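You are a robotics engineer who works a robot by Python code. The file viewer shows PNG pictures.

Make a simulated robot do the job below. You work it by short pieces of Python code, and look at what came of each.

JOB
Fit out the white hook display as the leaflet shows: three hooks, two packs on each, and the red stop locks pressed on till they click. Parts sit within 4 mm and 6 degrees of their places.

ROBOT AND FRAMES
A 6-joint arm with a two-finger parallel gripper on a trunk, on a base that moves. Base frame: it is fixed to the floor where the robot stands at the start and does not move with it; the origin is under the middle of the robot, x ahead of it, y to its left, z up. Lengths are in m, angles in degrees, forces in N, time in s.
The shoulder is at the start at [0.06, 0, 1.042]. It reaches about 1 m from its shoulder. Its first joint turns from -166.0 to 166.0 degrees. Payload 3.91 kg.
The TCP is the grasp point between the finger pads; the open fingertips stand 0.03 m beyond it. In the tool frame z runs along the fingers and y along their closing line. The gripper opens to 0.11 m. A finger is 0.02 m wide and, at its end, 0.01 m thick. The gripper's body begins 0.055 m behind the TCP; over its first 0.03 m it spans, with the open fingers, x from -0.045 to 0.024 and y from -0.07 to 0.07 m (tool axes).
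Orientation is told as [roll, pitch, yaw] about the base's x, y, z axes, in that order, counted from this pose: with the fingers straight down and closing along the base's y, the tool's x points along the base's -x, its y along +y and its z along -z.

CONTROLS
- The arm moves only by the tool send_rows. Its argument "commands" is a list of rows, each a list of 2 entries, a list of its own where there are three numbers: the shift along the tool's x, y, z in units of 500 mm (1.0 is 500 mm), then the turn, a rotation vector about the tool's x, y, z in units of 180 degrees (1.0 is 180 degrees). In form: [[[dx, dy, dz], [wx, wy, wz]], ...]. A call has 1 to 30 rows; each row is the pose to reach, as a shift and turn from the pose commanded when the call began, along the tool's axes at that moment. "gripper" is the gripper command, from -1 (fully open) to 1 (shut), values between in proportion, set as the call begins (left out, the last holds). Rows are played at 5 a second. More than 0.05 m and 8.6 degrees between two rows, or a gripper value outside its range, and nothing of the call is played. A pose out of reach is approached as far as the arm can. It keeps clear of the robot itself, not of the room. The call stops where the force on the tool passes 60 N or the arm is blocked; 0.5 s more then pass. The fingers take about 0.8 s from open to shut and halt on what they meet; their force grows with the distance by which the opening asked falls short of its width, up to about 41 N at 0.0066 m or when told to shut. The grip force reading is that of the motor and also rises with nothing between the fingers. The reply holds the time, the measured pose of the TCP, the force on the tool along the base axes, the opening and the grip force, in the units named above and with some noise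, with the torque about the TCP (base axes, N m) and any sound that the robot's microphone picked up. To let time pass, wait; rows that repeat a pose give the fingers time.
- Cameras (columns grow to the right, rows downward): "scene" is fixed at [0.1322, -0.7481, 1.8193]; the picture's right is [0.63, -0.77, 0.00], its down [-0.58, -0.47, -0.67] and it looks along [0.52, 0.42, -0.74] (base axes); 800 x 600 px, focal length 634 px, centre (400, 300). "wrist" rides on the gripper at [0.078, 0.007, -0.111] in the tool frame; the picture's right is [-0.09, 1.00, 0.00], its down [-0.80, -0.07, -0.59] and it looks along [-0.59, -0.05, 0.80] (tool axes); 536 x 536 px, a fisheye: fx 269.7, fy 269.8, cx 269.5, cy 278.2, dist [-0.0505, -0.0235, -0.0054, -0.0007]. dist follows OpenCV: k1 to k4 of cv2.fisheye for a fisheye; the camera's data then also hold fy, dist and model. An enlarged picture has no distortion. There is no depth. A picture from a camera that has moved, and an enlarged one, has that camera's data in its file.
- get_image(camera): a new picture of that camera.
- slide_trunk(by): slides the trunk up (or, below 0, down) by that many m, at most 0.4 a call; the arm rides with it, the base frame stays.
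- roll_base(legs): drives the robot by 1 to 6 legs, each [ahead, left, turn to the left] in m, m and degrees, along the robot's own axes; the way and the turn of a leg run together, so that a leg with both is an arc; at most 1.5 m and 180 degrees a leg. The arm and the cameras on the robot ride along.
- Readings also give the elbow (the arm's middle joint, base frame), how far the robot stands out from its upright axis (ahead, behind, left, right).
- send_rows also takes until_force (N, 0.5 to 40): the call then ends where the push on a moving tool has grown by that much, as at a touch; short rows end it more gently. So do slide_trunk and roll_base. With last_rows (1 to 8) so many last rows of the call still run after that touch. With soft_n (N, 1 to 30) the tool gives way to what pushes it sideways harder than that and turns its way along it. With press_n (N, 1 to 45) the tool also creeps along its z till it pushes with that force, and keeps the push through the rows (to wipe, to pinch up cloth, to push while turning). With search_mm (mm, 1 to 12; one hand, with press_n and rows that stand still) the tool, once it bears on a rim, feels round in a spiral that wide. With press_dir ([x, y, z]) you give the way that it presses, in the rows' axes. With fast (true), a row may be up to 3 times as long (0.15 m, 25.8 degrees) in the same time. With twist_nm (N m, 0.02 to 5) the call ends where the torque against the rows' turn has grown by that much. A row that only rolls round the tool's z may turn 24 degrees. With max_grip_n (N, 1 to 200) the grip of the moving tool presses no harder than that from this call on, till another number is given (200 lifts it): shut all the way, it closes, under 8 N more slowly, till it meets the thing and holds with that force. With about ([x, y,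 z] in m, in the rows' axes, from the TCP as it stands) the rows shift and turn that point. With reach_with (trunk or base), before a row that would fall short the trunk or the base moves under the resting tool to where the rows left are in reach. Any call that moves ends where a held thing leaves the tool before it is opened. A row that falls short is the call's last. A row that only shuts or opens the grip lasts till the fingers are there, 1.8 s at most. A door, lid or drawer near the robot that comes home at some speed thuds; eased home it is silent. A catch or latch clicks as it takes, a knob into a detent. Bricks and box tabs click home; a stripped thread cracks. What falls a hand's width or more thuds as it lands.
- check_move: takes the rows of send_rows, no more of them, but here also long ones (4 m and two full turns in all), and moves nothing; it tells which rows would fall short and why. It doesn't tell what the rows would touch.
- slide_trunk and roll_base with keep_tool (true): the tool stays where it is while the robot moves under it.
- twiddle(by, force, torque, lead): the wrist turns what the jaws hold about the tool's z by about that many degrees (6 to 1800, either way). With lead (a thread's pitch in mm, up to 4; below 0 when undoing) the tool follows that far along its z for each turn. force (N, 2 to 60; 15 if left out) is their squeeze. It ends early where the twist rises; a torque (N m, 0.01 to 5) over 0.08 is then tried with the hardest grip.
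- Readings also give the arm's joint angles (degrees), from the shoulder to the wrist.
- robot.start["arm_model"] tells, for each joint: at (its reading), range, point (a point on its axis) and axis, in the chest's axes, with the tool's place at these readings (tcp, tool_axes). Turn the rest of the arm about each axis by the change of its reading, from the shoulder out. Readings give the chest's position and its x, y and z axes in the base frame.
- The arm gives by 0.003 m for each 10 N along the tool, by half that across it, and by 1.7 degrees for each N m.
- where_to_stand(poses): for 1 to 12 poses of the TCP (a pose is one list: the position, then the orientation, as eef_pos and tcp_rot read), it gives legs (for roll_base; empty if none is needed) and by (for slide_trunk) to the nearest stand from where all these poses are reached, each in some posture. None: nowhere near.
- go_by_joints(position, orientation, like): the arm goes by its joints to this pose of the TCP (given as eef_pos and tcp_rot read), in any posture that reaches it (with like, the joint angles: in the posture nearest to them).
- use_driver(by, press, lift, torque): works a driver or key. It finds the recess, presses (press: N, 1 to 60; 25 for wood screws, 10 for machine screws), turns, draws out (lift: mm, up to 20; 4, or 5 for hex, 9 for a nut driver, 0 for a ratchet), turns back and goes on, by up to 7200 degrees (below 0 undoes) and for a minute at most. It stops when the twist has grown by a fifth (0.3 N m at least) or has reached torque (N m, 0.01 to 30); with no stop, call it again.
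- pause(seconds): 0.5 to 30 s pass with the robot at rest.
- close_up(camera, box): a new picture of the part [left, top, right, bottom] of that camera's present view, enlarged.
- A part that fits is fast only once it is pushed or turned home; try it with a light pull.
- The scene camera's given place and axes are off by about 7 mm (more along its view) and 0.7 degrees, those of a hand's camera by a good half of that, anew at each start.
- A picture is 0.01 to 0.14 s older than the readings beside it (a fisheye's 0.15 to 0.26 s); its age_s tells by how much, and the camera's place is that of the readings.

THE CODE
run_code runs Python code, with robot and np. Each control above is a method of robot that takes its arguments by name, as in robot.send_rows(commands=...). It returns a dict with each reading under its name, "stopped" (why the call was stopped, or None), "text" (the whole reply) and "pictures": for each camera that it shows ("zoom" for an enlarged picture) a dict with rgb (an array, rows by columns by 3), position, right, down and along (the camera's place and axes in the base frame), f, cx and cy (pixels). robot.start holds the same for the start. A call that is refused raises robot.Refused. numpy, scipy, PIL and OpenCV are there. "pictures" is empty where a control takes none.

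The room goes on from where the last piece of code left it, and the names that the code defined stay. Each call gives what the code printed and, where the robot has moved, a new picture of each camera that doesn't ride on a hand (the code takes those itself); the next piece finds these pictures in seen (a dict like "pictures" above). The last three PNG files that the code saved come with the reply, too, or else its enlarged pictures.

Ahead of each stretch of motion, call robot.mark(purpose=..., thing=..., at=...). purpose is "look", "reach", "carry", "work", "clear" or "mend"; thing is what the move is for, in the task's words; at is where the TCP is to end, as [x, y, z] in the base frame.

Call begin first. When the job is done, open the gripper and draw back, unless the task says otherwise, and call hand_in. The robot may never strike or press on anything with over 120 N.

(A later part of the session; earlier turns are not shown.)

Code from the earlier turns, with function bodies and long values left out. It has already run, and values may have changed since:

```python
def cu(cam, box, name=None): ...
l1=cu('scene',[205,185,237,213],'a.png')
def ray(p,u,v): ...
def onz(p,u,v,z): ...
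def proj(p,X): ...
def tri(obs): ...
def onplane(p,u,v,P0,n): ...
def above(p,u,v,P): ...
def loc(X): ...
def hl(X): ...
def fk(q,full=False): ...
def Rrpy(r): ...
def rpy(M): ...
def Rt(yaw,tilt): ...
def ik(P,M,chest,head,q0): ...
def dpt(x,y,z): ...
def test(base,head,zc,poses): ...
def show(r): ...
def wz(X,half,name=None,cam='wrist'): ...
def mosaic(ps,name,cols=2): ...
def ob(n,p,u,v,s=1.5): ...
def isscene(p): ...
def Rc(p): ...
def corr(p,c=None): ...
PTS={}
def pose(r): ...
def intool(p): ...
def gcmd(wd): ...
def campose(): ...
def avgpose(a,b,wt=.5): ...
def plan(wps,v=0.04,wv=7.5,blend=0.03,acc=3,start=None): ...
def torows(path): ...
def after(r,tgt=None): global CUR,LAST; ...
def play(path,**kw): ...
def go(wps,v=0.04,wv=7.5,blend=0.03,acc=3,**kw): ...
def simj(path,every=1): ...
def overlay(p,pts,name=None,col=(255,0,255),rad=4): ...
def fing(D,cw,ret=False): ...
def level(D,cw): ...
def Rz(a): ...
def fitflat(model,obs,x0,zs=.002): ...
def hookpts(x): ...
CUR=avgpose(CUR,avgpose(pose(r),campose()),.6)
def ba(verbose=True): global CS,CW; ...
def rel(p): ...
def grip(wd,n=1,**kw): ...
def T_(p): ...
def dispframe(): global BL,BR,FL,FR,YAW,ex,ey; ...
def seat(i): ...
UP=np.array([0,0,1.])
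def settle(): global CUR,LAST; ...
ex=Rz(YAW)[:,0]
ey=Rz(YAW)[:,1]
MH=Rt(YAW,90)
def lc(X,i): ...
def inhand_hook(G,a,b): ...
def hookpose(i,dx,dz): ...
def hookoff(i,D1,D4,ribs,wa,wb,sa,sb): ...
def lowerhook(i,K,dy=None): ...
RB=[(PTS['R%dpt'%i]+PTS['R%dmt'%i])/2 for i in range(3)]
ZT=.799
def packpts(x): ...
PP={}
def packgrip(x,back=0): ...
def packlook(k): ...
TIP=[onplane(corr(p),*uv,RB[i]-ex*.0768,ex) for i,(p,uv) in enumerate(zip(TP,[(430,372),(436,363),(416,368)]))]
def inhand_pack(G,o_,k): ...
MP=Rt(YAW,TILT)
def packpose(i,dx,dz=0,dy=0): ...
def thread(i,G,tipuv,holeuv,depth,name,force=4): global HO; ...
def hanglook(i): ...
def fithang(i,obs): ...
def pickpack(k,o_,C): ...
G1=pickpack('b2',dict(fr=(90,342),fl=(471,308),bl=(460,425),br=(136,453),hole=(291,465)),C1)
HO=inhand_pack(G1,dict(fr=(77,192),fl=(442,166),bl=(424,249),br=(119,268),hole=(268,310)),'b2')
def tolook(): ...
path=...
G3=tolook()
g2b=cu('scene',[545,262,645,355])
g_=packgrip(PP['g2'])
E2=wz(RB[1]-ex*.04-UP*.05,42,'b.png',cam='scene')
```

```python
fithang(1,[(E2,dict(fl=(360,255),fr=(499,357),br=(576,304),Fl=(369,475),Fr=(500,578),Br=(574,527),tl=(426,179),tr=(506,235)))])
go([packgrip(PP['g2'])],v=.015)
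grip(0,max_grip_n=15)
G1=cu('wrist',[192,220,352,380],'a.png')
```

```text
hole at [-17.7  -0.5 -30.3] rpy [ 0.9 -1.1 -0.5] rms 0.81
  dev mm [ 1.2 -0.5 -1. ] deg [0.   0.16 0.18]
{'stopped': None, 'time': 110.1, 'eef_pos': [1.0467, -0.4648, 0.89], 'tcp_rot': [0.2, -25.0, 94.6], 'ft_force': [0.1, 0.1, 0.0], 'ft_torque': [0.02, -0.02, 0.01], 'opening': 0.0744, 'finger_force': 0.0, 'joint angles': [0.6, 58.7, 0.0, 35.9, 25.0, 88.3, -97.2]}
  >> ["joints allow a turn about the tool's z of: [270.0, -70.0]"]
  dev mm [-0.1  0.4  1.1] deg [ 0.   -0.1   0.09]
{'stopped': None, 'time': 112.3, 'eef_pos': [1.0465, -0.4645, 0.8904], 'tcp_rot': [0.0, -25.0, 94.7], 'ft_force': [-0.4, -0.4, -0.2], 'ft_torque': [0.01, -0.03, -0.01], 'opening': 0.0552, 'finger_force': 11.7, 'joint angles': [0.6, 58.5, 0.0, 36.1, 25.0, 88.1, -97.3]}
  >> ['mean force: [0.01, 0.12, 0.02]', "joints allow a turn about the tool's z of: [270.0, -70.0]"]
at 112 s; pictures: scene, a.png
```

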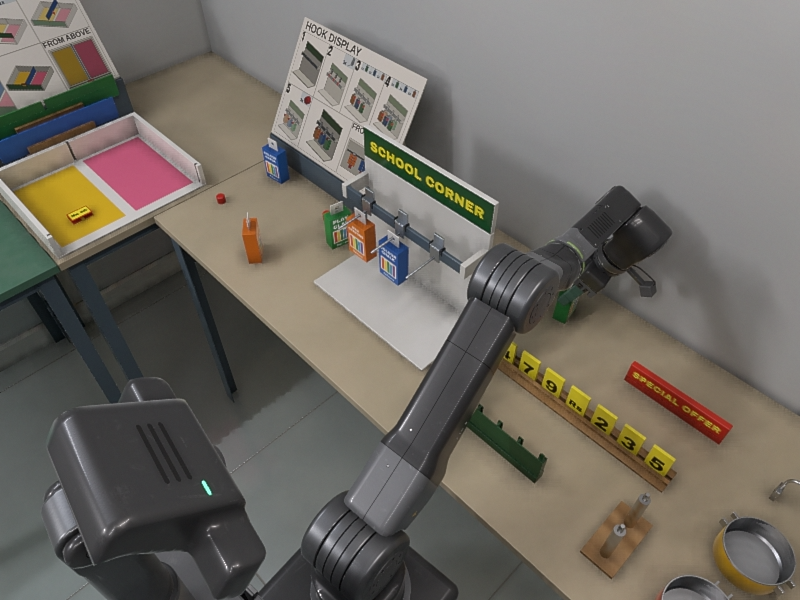

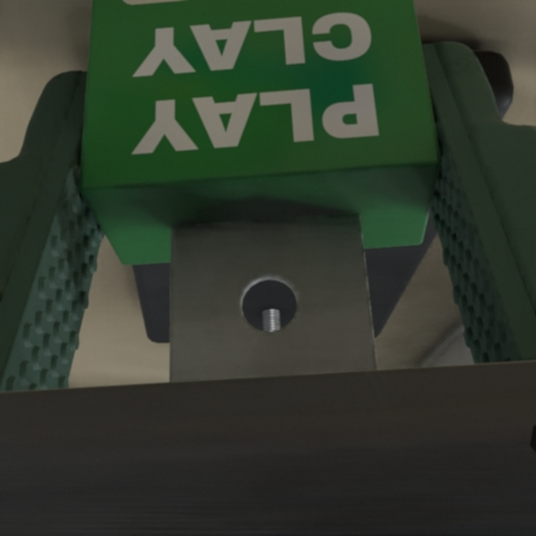

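```python
HO=inhand_pack(G1,dict(fr=(82,188),fl=(439,161),bl=(422,244),br=(122,264),hole=(269,303)),'g2')
path=plan([(CUR[0]+UP*.06-ex*.008,None),([.92,-.485,1.0],Rt(70,25)),([.71,-.37,.995],Rt(15,25)),(packpose(2,-.06,.006),MP),(packpose(2,-.011,.004),MP)],blend=.04)
simj(path,5)
robot.mark(purpose='carry',thing='green pack',at=packpose(2,.06).tolist())
play(path);settle();G3=tolook()
```

```text
fit [ 1.0448 -0.4546  0.7988 94.7417] res [-0.9 -0.5  0.5  0.6 -1.1 -1.4  1.5 -1.4  0.   2.4 -0.3]
hole in tool [-0.0148 -0.     -0.0096] yaw diff 0.04358461450681261
0 [ 1.045 -0.464  0.896] [  0.  58.   0.  36.  25.  88. -97.] 0 0.0
5 [ 0.934 -0.48   0.993] [  2.  35.   0.  62.  25.  77. -80.] 8 0.0
10 [ 0.79  -0.414  0.997] [-13.  10.   0.  97.  12.  50. -29.] 14 0.0
15 [ 0.7   -0.285  0.988] [-49.   6.   0. 109. -24.  49.  60.] 16 0.0
19 [ 0.743 -0.242  0.982] [-49.  16.   0. 100. -26.  52.  69.] 1 0.0
max step 20
  dev mm [-0.9  1.2  1.2] deg [ 0.2  -0.02 -0.08]
{'stopped': None, 'time': 116.8, 'eef_pos': [0.743, -0.2411, 0.9838], 'tcp_rot': [0.3, -25.0, -6.6], 'ft_force': [-0.4, 0.2, -0.3], 'ft_torque': [-0.03, 0.01, -0.02], 'opening': 0.0552, 'finger_force': 12.8, 'joint angles': [-48.8, 15.7, 0.0, 100.0, -25.9, 52.0, 68.9]}
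  >> ["joints allow a turn about the tool's z of: [100.0, -240.0]"]
  settle [-0.3  0.6  0.6] [-0.39, -0.06, -0.52]
at 117 s; pictures: scene, a.png
```

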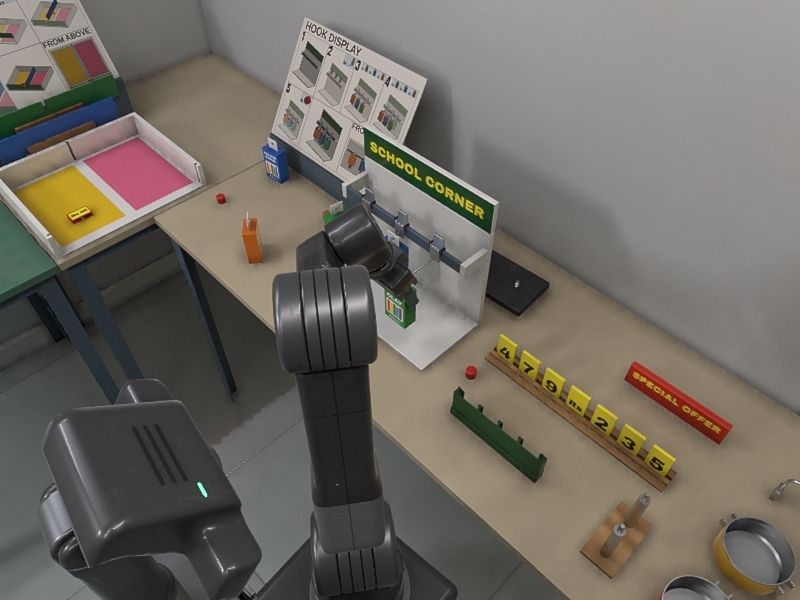

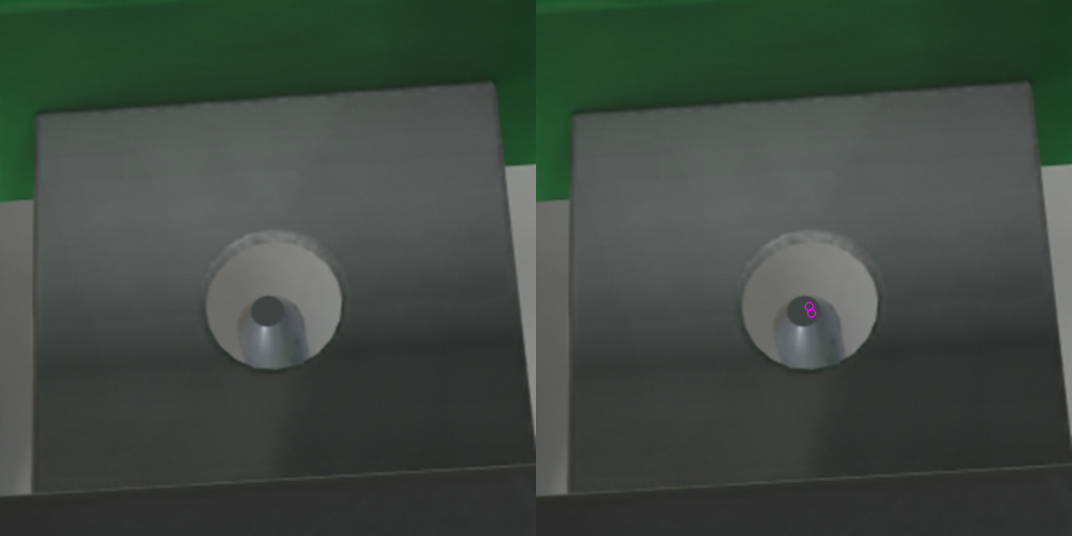

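```python
r=thread(2,G3,(267,311),(274,305),.0598,'green pack')
_=hanglook(2)
LK={'L1':onz(corr(l1),388,243,ZT+.02),'L2':PTS['L2'],'L3':PTS['L3']};print(LK)
def standtest(c):
    print('stand',c)
    L=[(k,*packgrip(PP[k])) for k in ('o1','b1','g1')]+[('pp%d'%i,packpose(i,0),MP) for i in range(3)]+[(k,LK[k]+UP*.013,Rt(y,0)) for k,y in (('L1',0),('L2',-30),('L3',-6))]
    for n,P,M in L:
        q,e=ik(P,M,np.array(c),-.4,[0,40,0,90,0,50,0]);print('   ',n,np.round(q),round(e,3))
    for i in range(3):
        for dx in (-.075,-.019):
            q,e=ik(TIP[i]+ex*dx,MH,np.array(c),-.4,[50,30,0,110,110,80,-150]);print('   lp',i,np.round(q),round(e,3))
standtest([.31,.17,.92])
```

```text
hole corr [-0.  -0.  -0.5] tip corr [ 0.  -0.4  0.3] tip-hole [11.7 -1.1 -4. ]
  dev mm [ 0.5 -1.5 -0.6] deg [0.14 0.03 0.01]
{'stopped': None, 'time': 122.1, 'eef_pos': [0.8148, -0.2521, 0.9789], 'tcp_rot': [0.2, -25.0, -6.5], 'ft_force': [-0.6, -0.2, -0.2], 'ft_torque': [0.01, 0.0, 0.0], 'opening': 0.0552, 'finger_force': 12.6, 'joint angles': [-41.0, 22.2, 0.0, 92.0, -23.5, 50.5, 59.7]}
  >> ["joints allow a turn about the tool's z of: [110.0, -230.0]"]
{'L1': array([0.8227, 0.4043, 0.819 ]), 'L2': array([ 0.7838, -0.3945,  0.819 ]), 'L3': array([0.9441, 0.1504, 0.819 ])}
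stand [0.31, 0.17, 0.92]
    o1 [-25.  17.   0. 120. -38.  40.  99.] 0.0
    b1 [-28.  42.   0.  77. -18.  40.  39.] 0.0
    g1 [ -6.  43.   0.  77. -24.  72. 122.] 0.0
    pp0 [ 24.  15.   0.  95.  10.  46. -23.] 0.0
    pp1 [ 36.  21.   0.  86.  16.  52. -38.] 0.0
    pp2 [ 46.  29.   0.  75.  19.  58. -47.] 0.0
    L1 [-35.  40.   0.  85.  -0.  56.  35.] 0.0
    L2 [ 48.  62.   0.  41.  -0.  77. -18.] 0.0
    L3 [-5. 47.  0. 72. -0. 62. 11.] 0.0
   lp 0 [  62.   19.    0.  122.  118.   70. -147.] 0.0
   lp 0 [  54.   23.    0.  117.  125.   64. -148.] 0.0
   lp 1 [  70.   26.    0.  110.  109.   72. -139.] 0.0
   lp 1 [  62.   28.    0.  105.  115.   66. -139.] 0.0
   lp 2 [  75.   33.    0.   96.  104.   74. -131.] 0.0
   lp 2 [  69.   35.    0.   92.  108.   69. -131.] 0.0
at 122 s; pictures: scene, a.png, b.png
```

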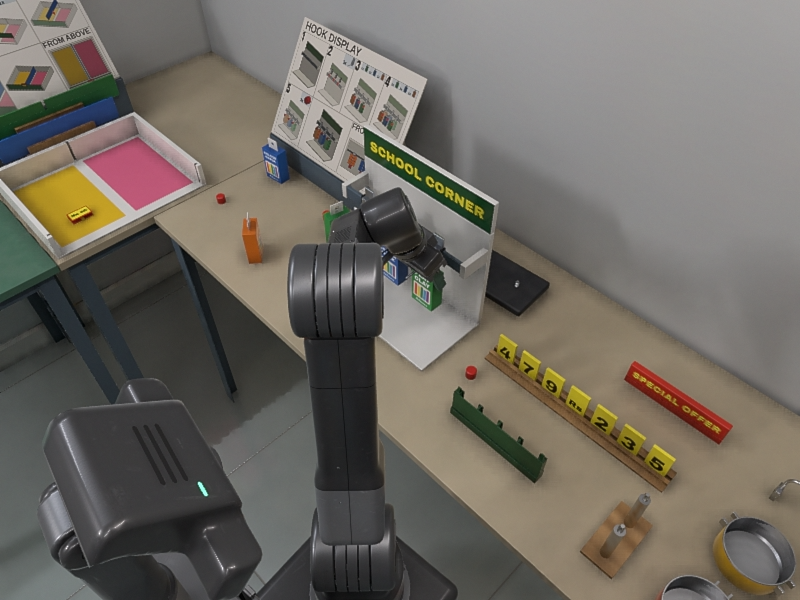

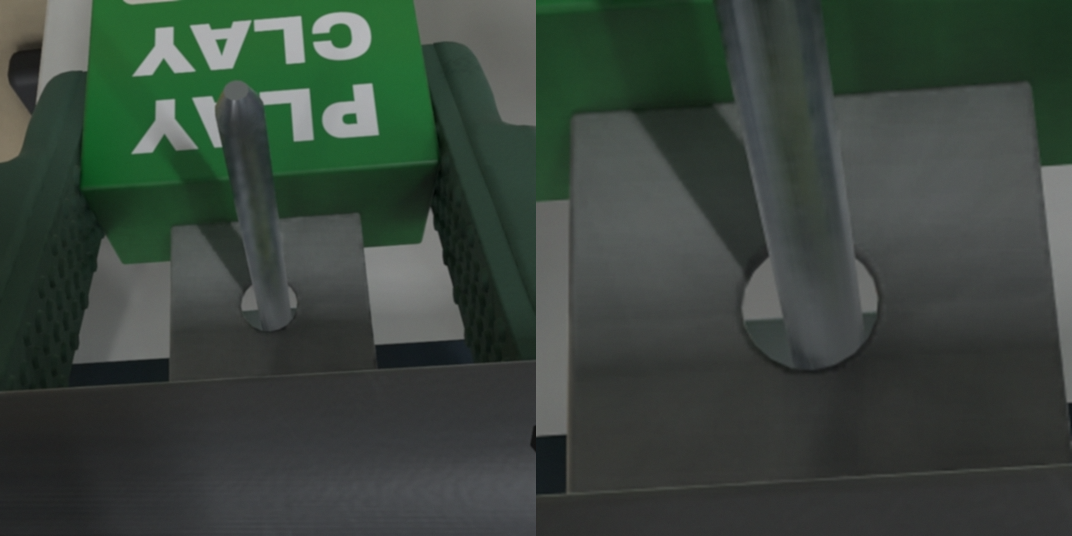

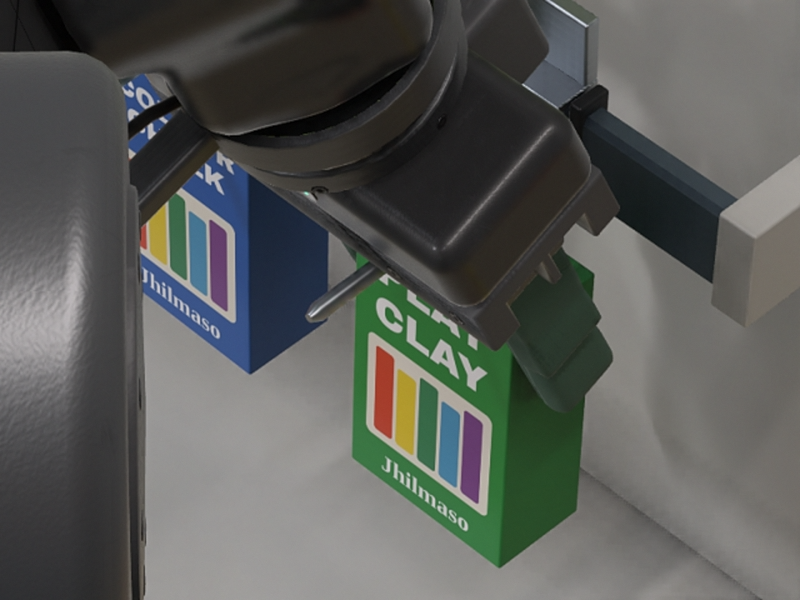

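```python
robot.mark(purpose='clear',thing='green pack',at=(CUR[0]-MP[:,2]*.09).tolist())
grip(.074)
go([(CUR[0]-MP[:,2]*.09,None)],acc=2)
g_=packgrip(PP['b1'])
robot.mark(purpose='reach',thing='blue pack',at=g_[0].tolist())
r=robot.roll_base(legs=[[0.008,0.645,0]]);after(r);print(r['robot x, y, heading'])
b1b=cu('scene',[250,130,305,190]);overlay(b1b,packpts(PP['b1']),'a.png')
E2=wz(RB[2]-ex*.04-UP*.05,42,'b.png',cam='scene')
```

```text
dev mm [ 0.1 -0.6  0.1] deg [0.05 0.03 0.  ]
{'stopped': None, 'time': 122.9, 'eef_pos': [0.8146, -0.252, 0.9793], 'tcp_rot': [0.2, -25.0, -6.5], 'ft_force': [0.1, 0.9, -0.4], 'ft_torque': [-0.01, -0.01, -0.02], 'opening': 0.0742, 'finger_force': 0.0, 'joint angles': [-41.0, 22.1, 0.0, 92.0, -23.5, 50.6, 59.6]}
  >> ['mean force: [-0.01, 0.05, -0.22]', "joints allow a turn about the tool's z of: [110.0, -230.0]"]
  dev mm [ 0.3  1.6 -2.6] deg [-0.01  0.02 -0.02]
{'stopped': None, 'time': 124.3, 'eef_pos': [0.7772, -0.2453, 1.059], 'tcp_rot': [0.2, -25.0, -6.5], 'ft_force': [-0.2, 0.3, -0.2], 'ft_torque': [0.0, 0.02, -0.02], 'opening': 0.0742, 'finger_force': 0.2, 'joint angles': [-45.1, 14.5, 0.0, 87.6, -21.5, 63.2, 58.4]}
  >> ["joints allow a turn about the tool's z of: [110.0, -230.0]"]
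{'stopped': None, 'time': 127.9, 'eef_pos': [0.7932, 0.381, 1.0598], 'tcp_rot': [0.1, -24.9, -6.9], 'ft_force': [-0.3, -0.6, 0.4], 'ft_torque': [0.01, 0.01, -0.03], 'opening': 0.0742, 'finger_force': 0.0, 'joint angles': [-45.0, 14.4, 0.0, 87.7, -21.5, 63.2, 58.4]}
[0.3118, 0.1521, -0.8]
at 128 s; pictures: scene, a.png, b.png
```

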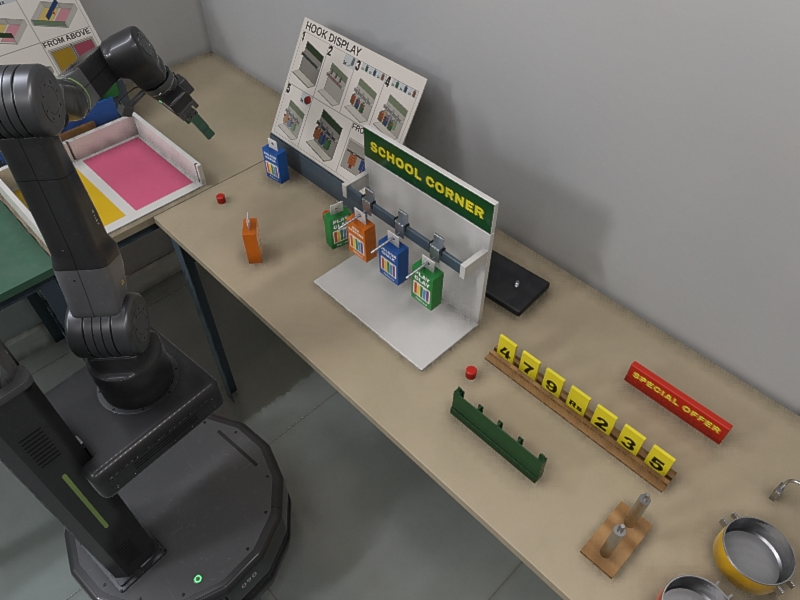

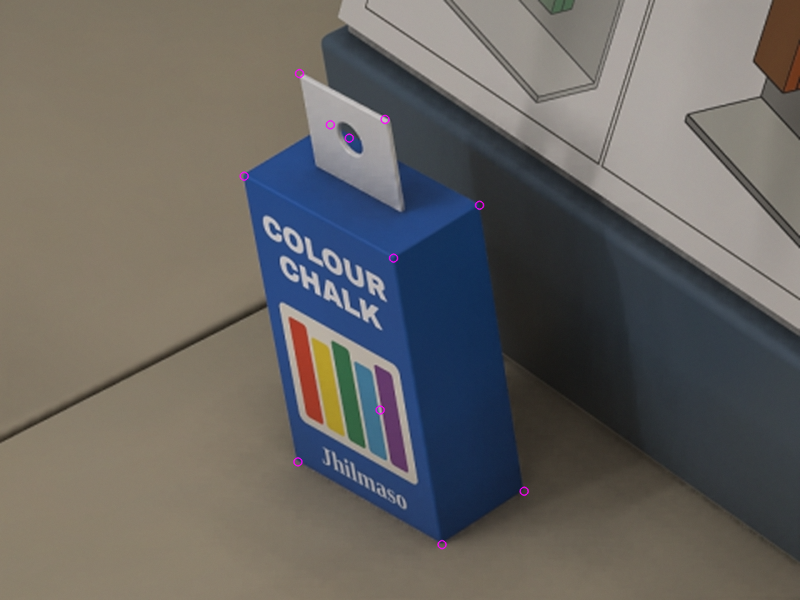

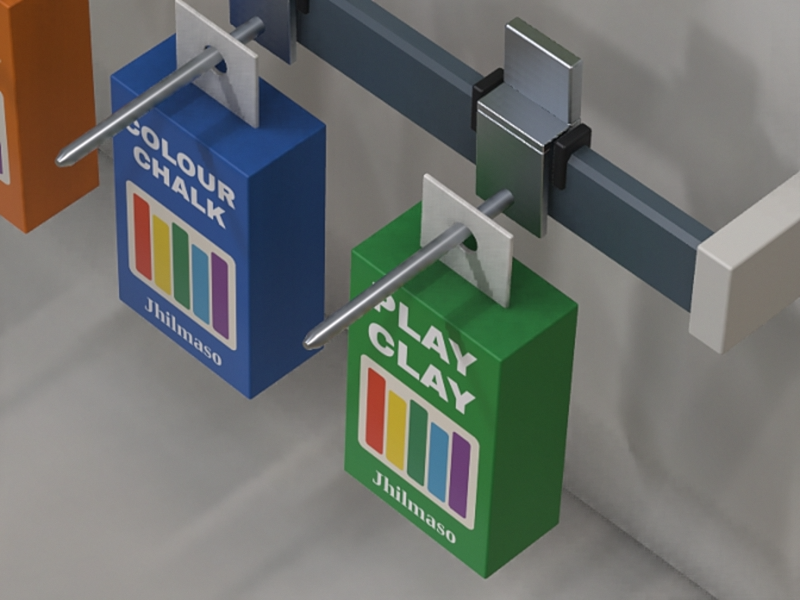

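```python
fithang(2,[(E2,dict(fl=(352,251),fr=(499,362),br=(579,304),Fl=(344,470),Fr=(485,579),Br=(560,523),tl=(423,175),tr=(512,234)))])
TP=[wz(RB[i]-ex*.077-UP*.0275,6,cam='scene') for i in range(3)]
mosaic([overlay(p,TIP)[250:450,320:520].repeat(2,0).repeat(2,1) for p in TP],'b.png',3)
go([packgrip(PP['b1'],.11),packgrip(PP['b1'],.045)])
C1=packlook('b1')
```

```text
hole at [-18.2  -0.6 -30.3] rpy [ 1.3 -0.8 -0. ] rms 0.97
  dev mm [ 1.2  1.4 -2.6] deg [ 0.25 -0.11  0.04]
{'stopped': None, 'time': 130.0, 'eef_pos': [0.9579, 0.3671, 0.9275], 'tcp_rot': [0.3, -25.1, -0.3], 'ft_force': [-0.3, 0.5, 0.6], 'ft_torque': [-0.02, -0.01, 0.01], 'opening': 0.0742, 'finger_force': 0.1, 'joint angles': [-30.7, 37.3, 0.0, 76.7, -17.2, 45.1, 40.1]}
  >> ["joints allow a turn about the tool's z of: [130.0, -210.0]"]
at 130 s; pictures: scene, b.png, a.png
```

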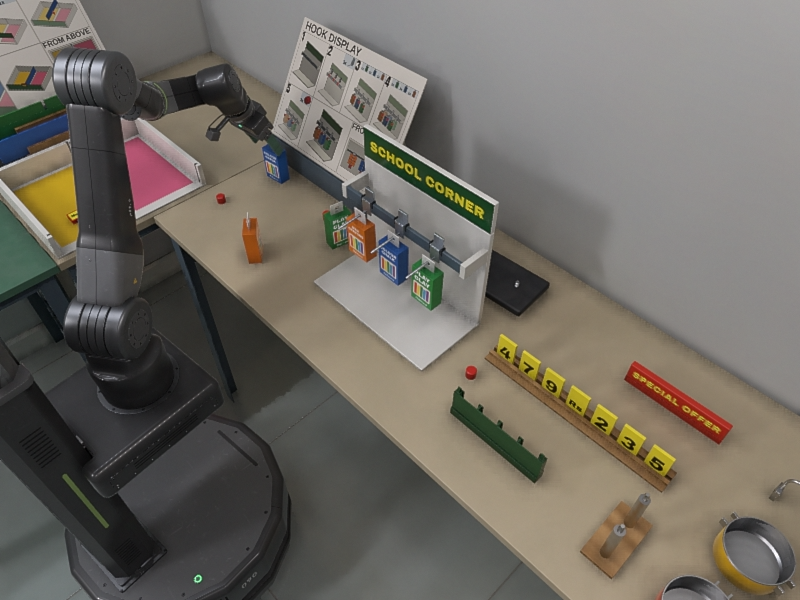

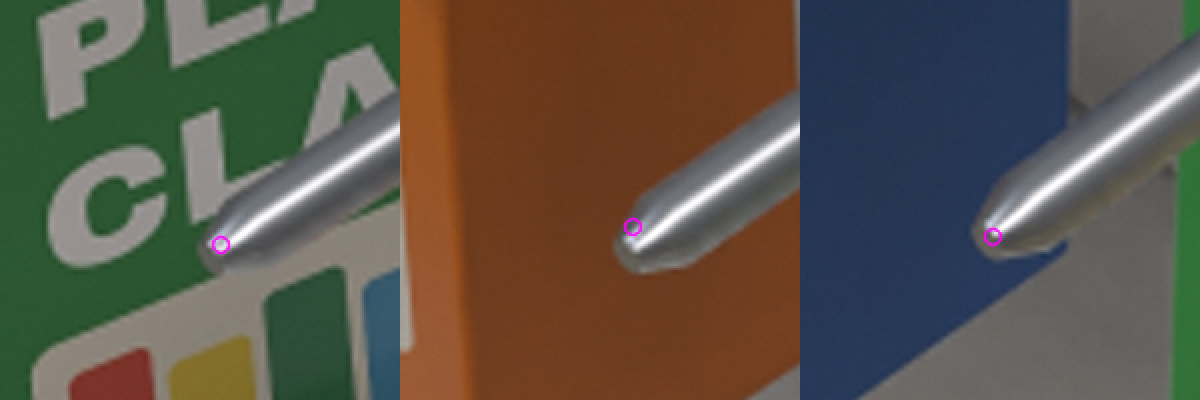

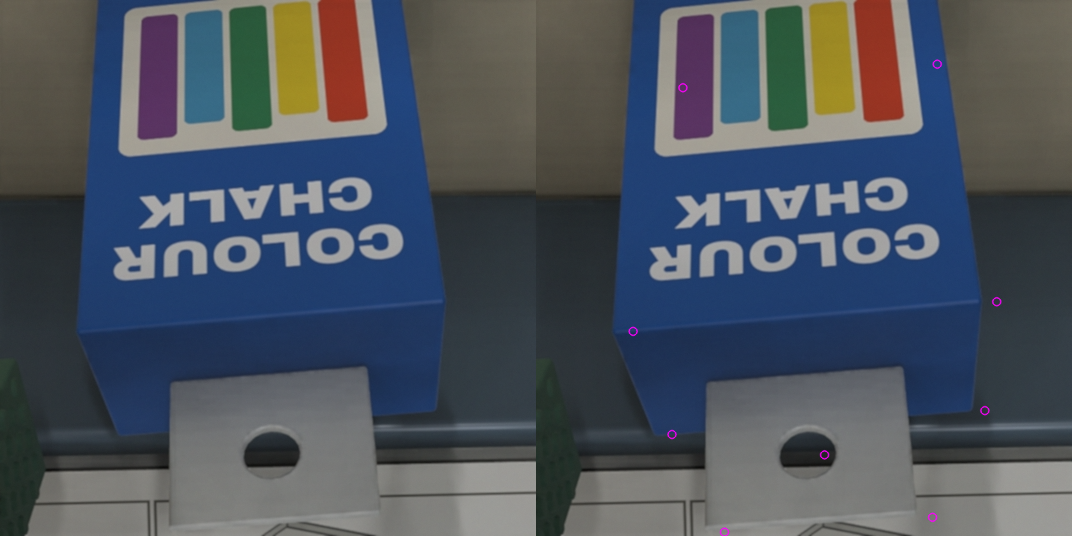

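```python
TIP=[onplane(corr(p),320+uv[0]/2,250+uv[1]/2,RB[i]-ex*.0768,ex) for i,(p,uv) in enumerate(zip(TP,[(211,256),(227,254),(187,240)]))]
print([lc(TIP[i],i) for i in range(3)])
G1=pickpack('b1',dict(fr=(77,331),fl=(445,299),bl=(437,410),br=(117,435),hole=(272,451)),C1)
```

```text
[array([-76.8,  -0. , -30.8]), array([-76.8,  -0.3, -30.5]), array([-76.8,   0.3, -30.5])]
fit [ 0.9821  0.3639  0.7994 -0.0826] res [ 0.9 -1.6 -1.  -0.  -2.2 -1.1  3.1 -1.6 -0.7  2.6  1.9]
  dev mm [0.2 0.8 0.4] deg [ 0.27 -0.06 -0.06]
{'stopped': None, 'time': 131.6, 'eef_pos': [0.9745, 0.3645, 0.8907], 'tcp_rot': [0.3, -25.1, -0.2], 'ft_force': [0.2, -0.1, 0.4], 'ft_torque': [-0.02, 0.0, 0.0], 'opening': 0.0742, 'finger_force': 0.0, 'joint angles': [-29.5, 41.5, 0.0, 76.6, -17.9, 40.9, 40.4]}
  >> ["joints allow a turn about the tool's z of: [130.0, -210.0]"]
  dev mm [-0.   0.9  0.6] deg [-0.22  0.24 -0.09]
{'stopped': None, 'time': 133.9, 'eef_pos': [0.9748, 0.3649, 0.891], 'tcp_rot': [-0.1, -24.8, -0.2], 'ft_force': [-1.1, 0.2, -0.2], 'ft_torque': [-0.01, 0.02, 0.01], 'opening': 0.0553, 'finger_force': 11.6, 'joint angles': [-29.6, 41.6, 0.0, 76.2, -18.0, 41.4, 40.3]}
  >> ['mean force: [0.02, -0.13, 0.22]', "joints allow a turn about the tool's z of: [130.0, -210.0]"]
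at 134 s; pictures: scene, a.png
```

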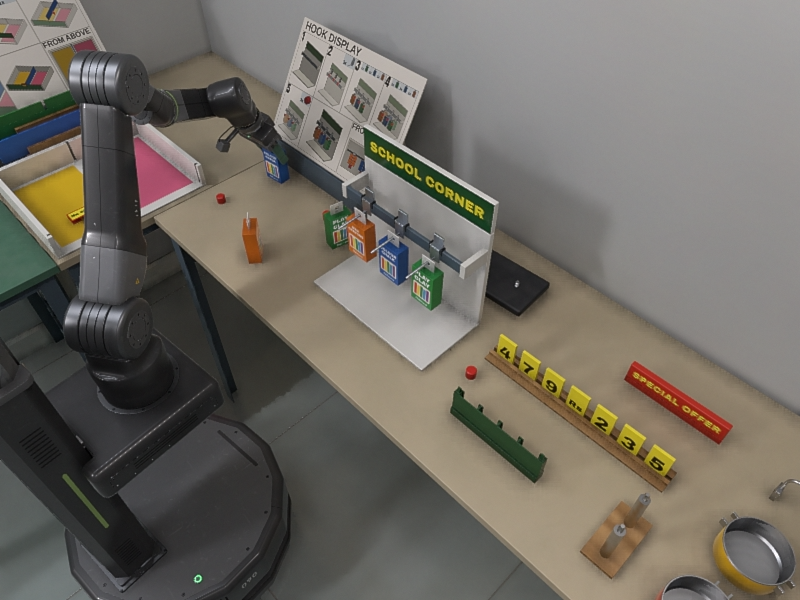

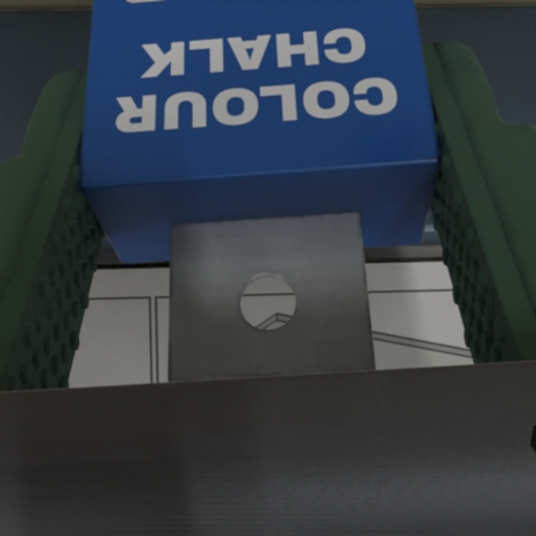

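```python
HO=inhand_pack(G1,dict(fr=(81,187),fl=(438,160),bl=(420,244),br=(122,263),hole=(268,301)),'b1')
path=plan([(CUR[0]+UP*.07-ex*.02,None),([.85,.24,1.04],MP),([.72,.03,1.035],MP),(packpose(1,-.06,.006),MP),(packpose(1,-.011,.004),MP)],blend=.04)
simj(path,5)
robot.mark(purpose='carry',thing='blue pack',at=packpose(1,.03).tolist())
play(path);settle();G3=tolook()
```

```text
fit [ 0.9843  0.3645  0.799  -0.2322] res [-0.2 -0.8 -0.   0.7 -0.5 -2.1  0.8 -1.4 -0.   3.  -0.1]
hole in tool [-0.0149 -0.0002 -0.0092] yaw diff -0.06136377982786351
0 [0.973 0.365 0.896] [-30.  41.   0.  76. -18.  42.  40.] 1 0.0
5 [0.897 0.297 1.004] [-28.  23.   0.  85. -16.  51.  38.] 4 0.0
10 [0.792 0.146 1.038] [-13.   5.   0.  99. -10.  52.  23.] 5 0.0
15 [ 0.715 -0.023  1.019] [ 20.   2.   0. 102.   8.  52. -18.] 9 0.0
20 [ 0.747 -0.147  0.982] [ 36.  17.   0.  91.  16.  51. -38.] 2 0.0
21 [ 0.754 -0.147  0.981] [ 35.  18.   0.  90.  15.  51. -37.] 1 0.0
max step 9
  dev mm [-0.7 -0.7  2.4] deg [-0.12  0.04  0.14]
{'stopped': None, 'time': 139.3, 'eef_pos': [0.7533, -0.1483, 0.9833], 'tcp_rot': [-0.1, -25.0, -6.3], 'ft_force': [0.0, 0.3, -1.8], 'ft_torque': [0.03, 0.02, 0.0], 'opening': 0.0553, 'finger_force': 12.6, 'joint angles': [35.1, 17.8, 0.0, 89.7, 15.4, 51.3, -37.0]}
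  >> ["joints allow a turn about the tool's z of: [210.0, -130.0]"]
  settle [-0.3 -0.4  1.1] [-0.3, -0.22, -0.55]
at 140 s; pictures: scene, a.png
```

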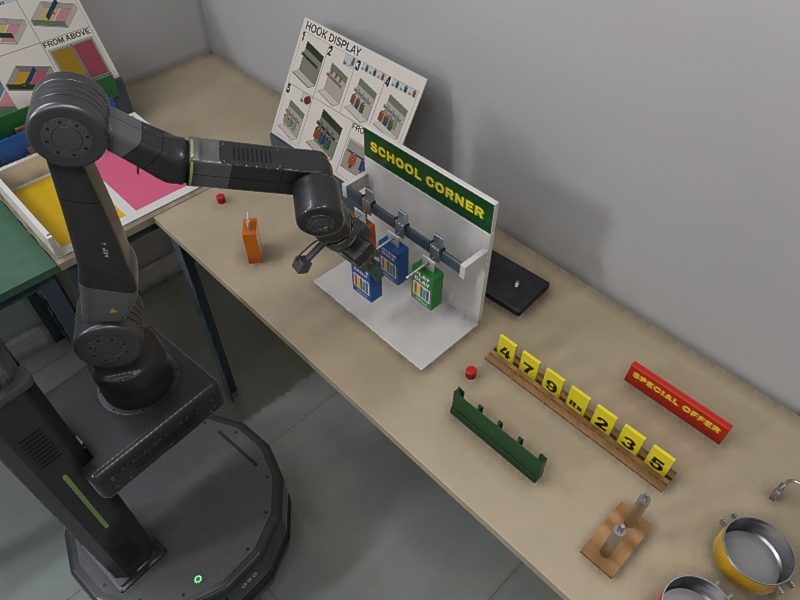

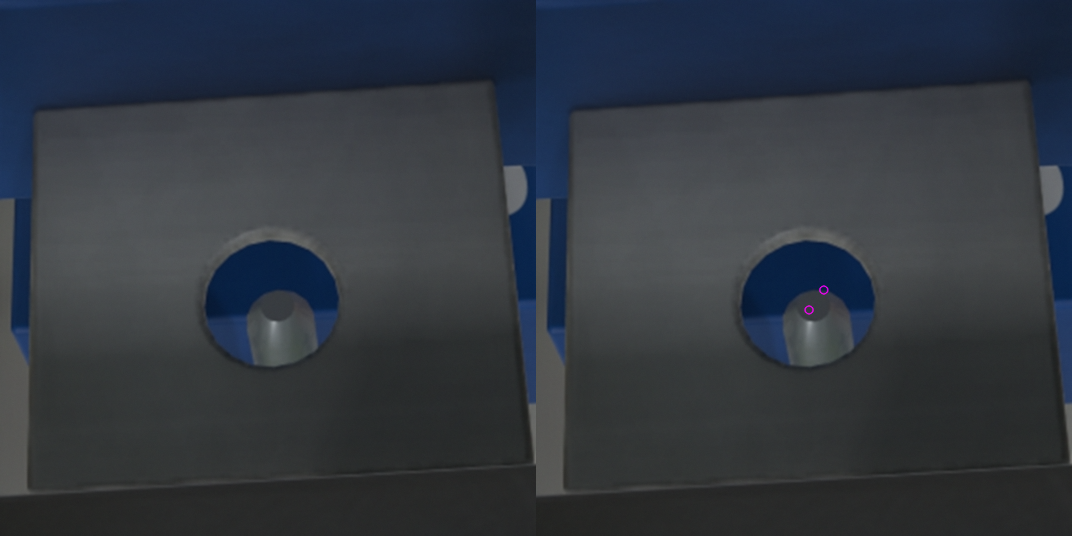

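```python
r=thread(1,G3,(278,305),(272,303),.0295,'blue pack')
G2,G3,E=hanglook(1)
o1b=cu('scene',[225,205,285,270]);overlay(o1b,packpts(PP['o1']),'c.png');
```

```text
hole corr [-0.  -0.  -0.5] tip corr [-0.  -0.7  1.1] tip-hole [11.5 -0.1 -4.1]
  dev mm [ 1.1 -0.3 -0.2] deg [-0.11 -0.02  0.12]
{'stopped': None, 'time': 142.5, 'eef_pos': [0.7948, -0.1536, 0.9778], 'tcp_rot': [-0.1, -25.0, -6.3], 'ft_force': [-0.5, -0.3, -1.4], 'ft_torque': [0.02, 0.0, 0.0], 'opening': 0.0553, 'finger_force': 12.0, 'joint angles': [32.4, 22.2, 0.0, 85.0, 14.1, 51.0, -33.7]}
  >> ["joints allow a turn about the tool's z of: [200.0, -130.0]"]
at 143 s; pictures: scene, a.png, b.png, c.png
```

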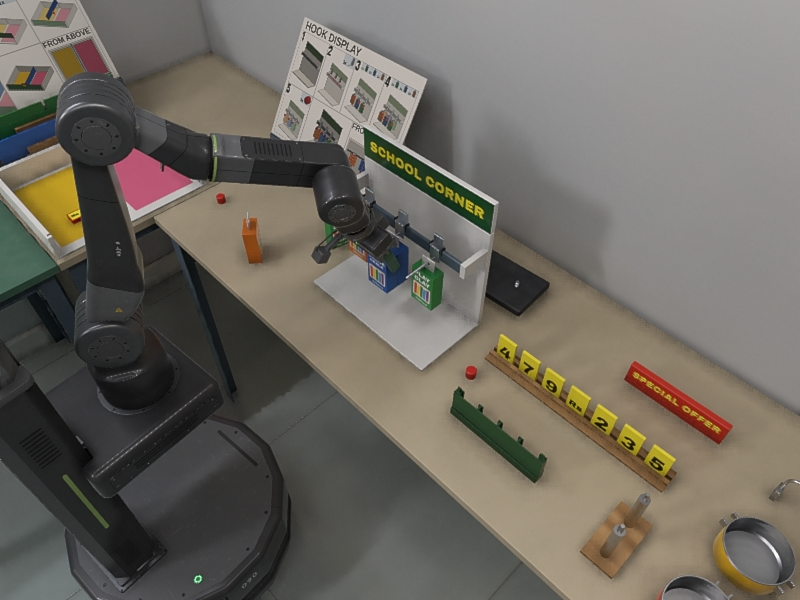

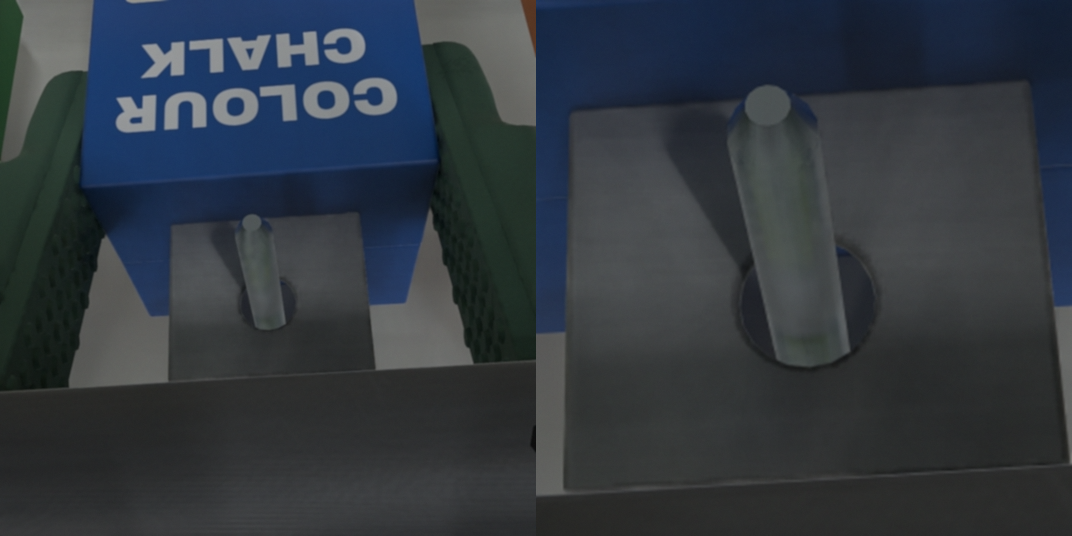

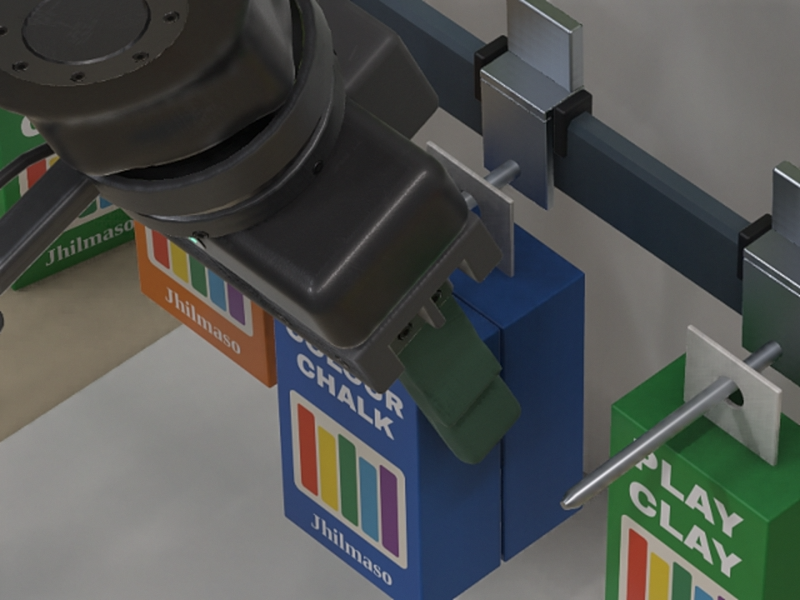

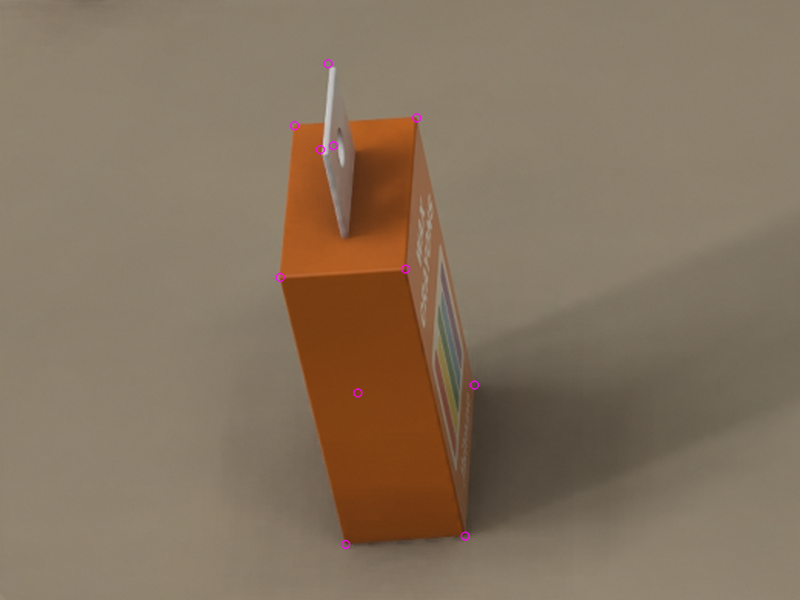

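```python
robot.mark(purpose='clear',thing='blue pack',at=(CUR[0]-MP[:,2]*.08).tolist())
grip(.074)
robot.mark(purpose='reach',thing='orange pack',at=packgrip(PP['o1'])[0].tolist())
path=plan([(CUR[0]-MP[:,2]*.085,None),packgrip(PP['o1'],.115),packgrip(PP['o1'],.045)]);simj(path,5)
play(path)
C1=packlook('o1')
E2=wz(RB[1]-ex*.05-UP*.06,46,'b.png',cam='scene')
```

```text
dev mm [-0.2 -0.3 -1.4] deg [-0.03  0.03  0.04]
{'stopped': None, 'time': 143.3, 'eef_pos': [0.7945, -0.1547, 0.9768], 'tcp_rot': [-0.1, -25.0, -6.3], 'ft_force': [0.3, -0.2, 0.2], 'ft_torque': [0.03, 0.0, 0.04], 'opening': 0.074, 'finger_force': 0.0, 'joint angles': [32.5, 22.3, 0.0, 85.0, 14.1, 51.0, -33.8]}
  >> ['mean force: [-0.01, -0.05, -0.53]', "joints allow a turn about the tool's z of: [200.0, -130.0]"]
0 [ 0.791 -0.152  0.983] [ 32.  21.   0.  85.  14.  52. -34.] 1 0.0
5 [ 0.746 -0.062  1.041] [22.  6.  0. 95.  4. 54. -9.] 12 0.0
10 [0.72  0.128 1.01 ] [-19.  -1.   0. 112. -24.  56.  64.] 14 0.0
15 [0.725 0.211 0.936] [-34.  10.   0. 116. -31.  52.  97.] 4 0.0
16 [0.727 0.209 0.93 ] [-33.  11.   0. 117. -32.  51.  97.] 1 0.0
max step 15
  dev mm [ 0.8 -0.8 -1.4] deg [ 0.08 -0.02  0.21]
{'stopped': None, 'time': 147.8, 'eef_pos': [0.7275, 0.2072, 0.93], 'tcp_rot': [0.0, -24.9, -44.6], 'ft_force': [0.2, -0.6, -1.2], 'ft_torque': [0.01, -0.02, -0.04], 'opening': 0.074, 'finger_force': 0.0, 'joint angles': [-32.6, 11.2, 0.0, 116.7, -32.2, 50.5, 96.9]}
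  >> ["joints allow a turn about the tool's z of: [70.0, -270.0]"]
at 148 s; pictures: scene, a.png, b.png
```

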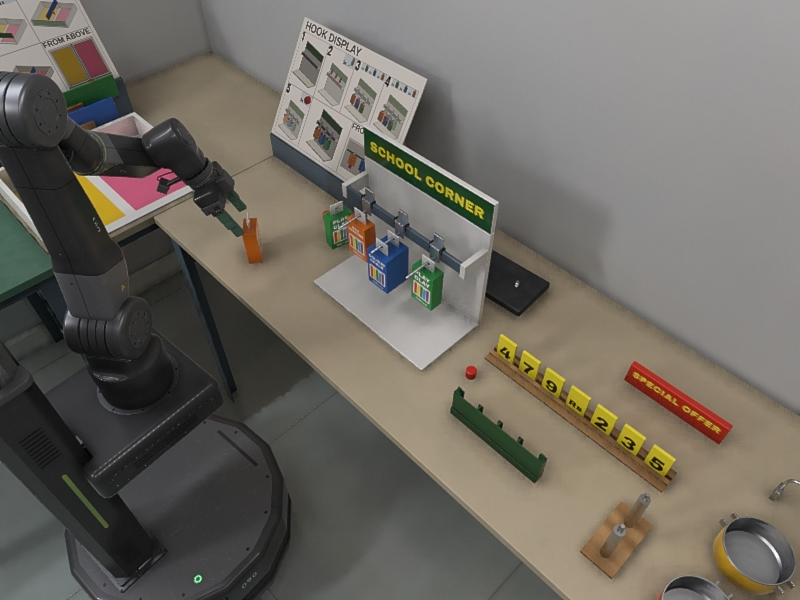

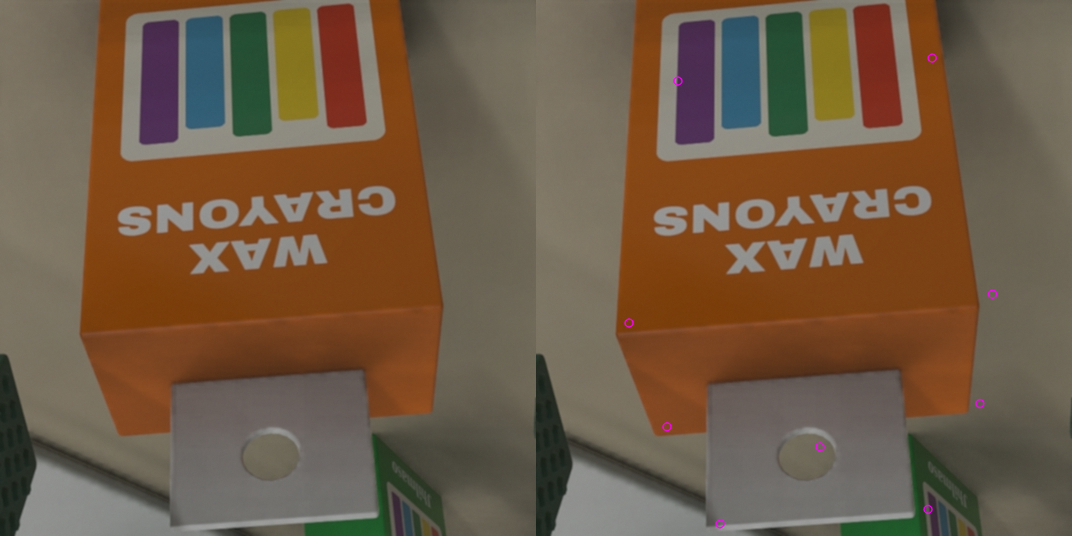

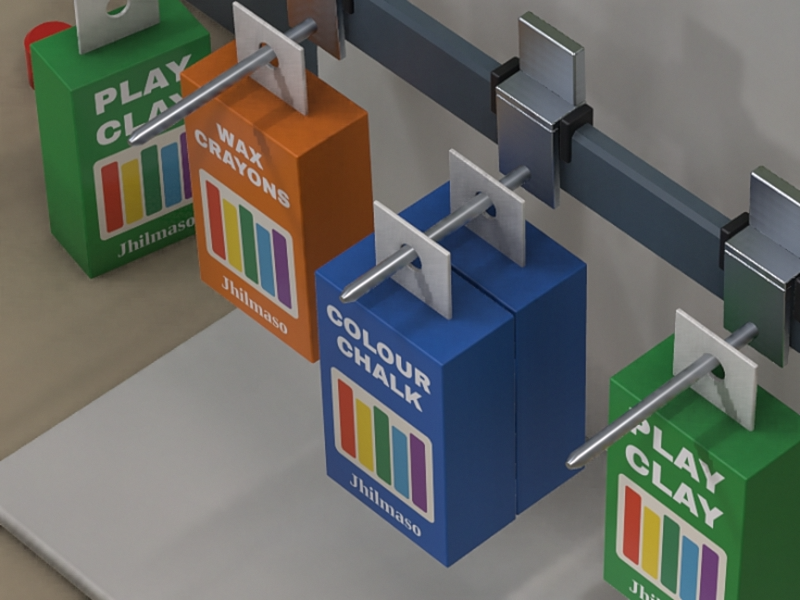

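```python
G1=pickpack('o1',dict(fr=(80,335),fl=(444,305),bl=(432,412),br=(120,436),hole=(271,453)),C1)
```

```text
fit [  0.7454   0.1872   0.7993 -44.6726] res [ 1.9 -1.7 -2.5 -0.5 -0.8 -0.5  1.2 -1.3  0.3  2.6  1.7]
  dev mm [1.  0.6 0.8] deg [0.09 0.02 0.07]
{'stopped': None, 'time': 149.4, 'eef_pos': [0.7408, 0.1924, 0.8907], 'tcp_rot': [0.0, -24.9, -44.6], 'ft_force': [-0.3, -0.6, 0.3], 'ft_torque': [0.02, 0.01, 0.01], 'opening': 0.074, 'finger_force': 0.1, 'joint angles': [-28.4, 16.8, 0.0, 119.4, -37.1, 41.9, 99.9]}
  >> ["joints allow a turn about the tool's z of: [70.0, -270.0]"]
  dev mm [0.3 0.6 0.9] deg [-0.08  0.04 -0.  ]
{'stopped': None, 'time': 152.1, 'eef_pos': [0.7406, 0.1927, 0.8912], 'tcp_rot': [-0.1, -25.0, -44.6], 'ft_force': [0.6, -0.3, 1.3], 'ft_torque': [0.04, -0.02, 0.0], 'opening': 0.0553, 'finger_force': 12.9, 'joint angles': [-28.5, 16.8, 0.0, 119.3, -37.0, 42.2, 99.9]}
  >> ['mean force: [-0.1, -0.14, 0.29]', "joints allow a turn about the tool's z of: [70.0, -270.0]"]
at 152 s; pictures: scene, a.png
```

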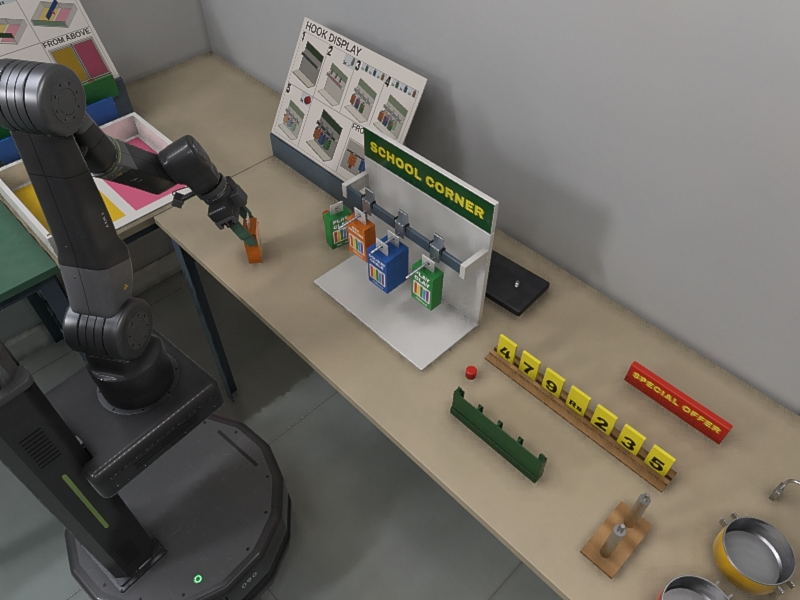

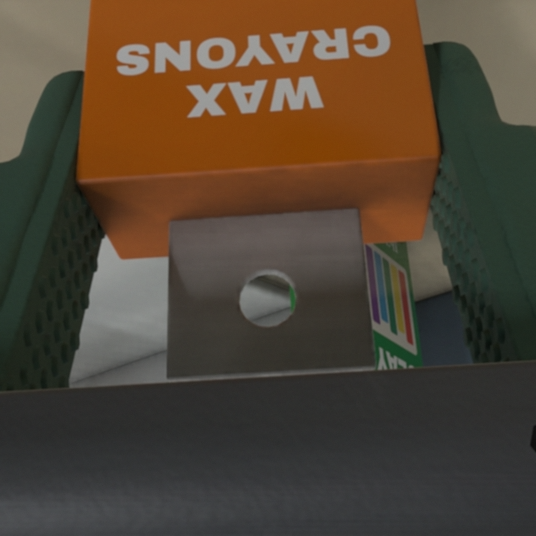

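```python
HO=inhand_pack(G1,dict(fr=(78,182),fl=(441,155),bl=(421,240),br=(120,259),hole=(268,298)),'o1')
path=plan([(CUR[0]+UP*.06,None),(packpose(0,-.06,.006),MP),(packpose(0,-.011,.004),MP)],blend=.035)
robot.mark(purpose='carry',thing='orange pack',at=packpose(0,.029).tolist())
play(path);settle();G3=tolook()
```

```text
fit [  0.7461   0.1875   0.7994 -44.8671] res [ 0.2 -1.2 -0.6  0.6 -0.1 -1.6  0.8 -1.1 -0.2  2.7  0.9]
hole in tool [-0.0132 -0.0001 -0.0101] yaw diff -0.23757153430391043
  dev mm [ 0.4 -0.6  0.5] deg [-0.02  0.15 -0.54]
{'stopped': None, 'time': 155.6, 'eef_pos': [0.767, -0.0541, 0.9824], 'tcp_rot': [0.0, -24.9, -7.0], 'ft_force': [0.5, -0.1, -0.6], 'ft_torque': [0.0, -0.01, 0.02], 'opening': 0.0553, 'finger_force': 12.1, 'joint angles': [21.5, 11.9, 0.0, 98.2, 8.8, 46.0, -20.0]}
  >> ["joints allow a turn about the tool's z of: [190.0, -150.0]"]
  settle [ 0.2 -0.4  0.3] [0.06, 0.54, -0.87]
at 156 s; pictures: scene, a.png
```

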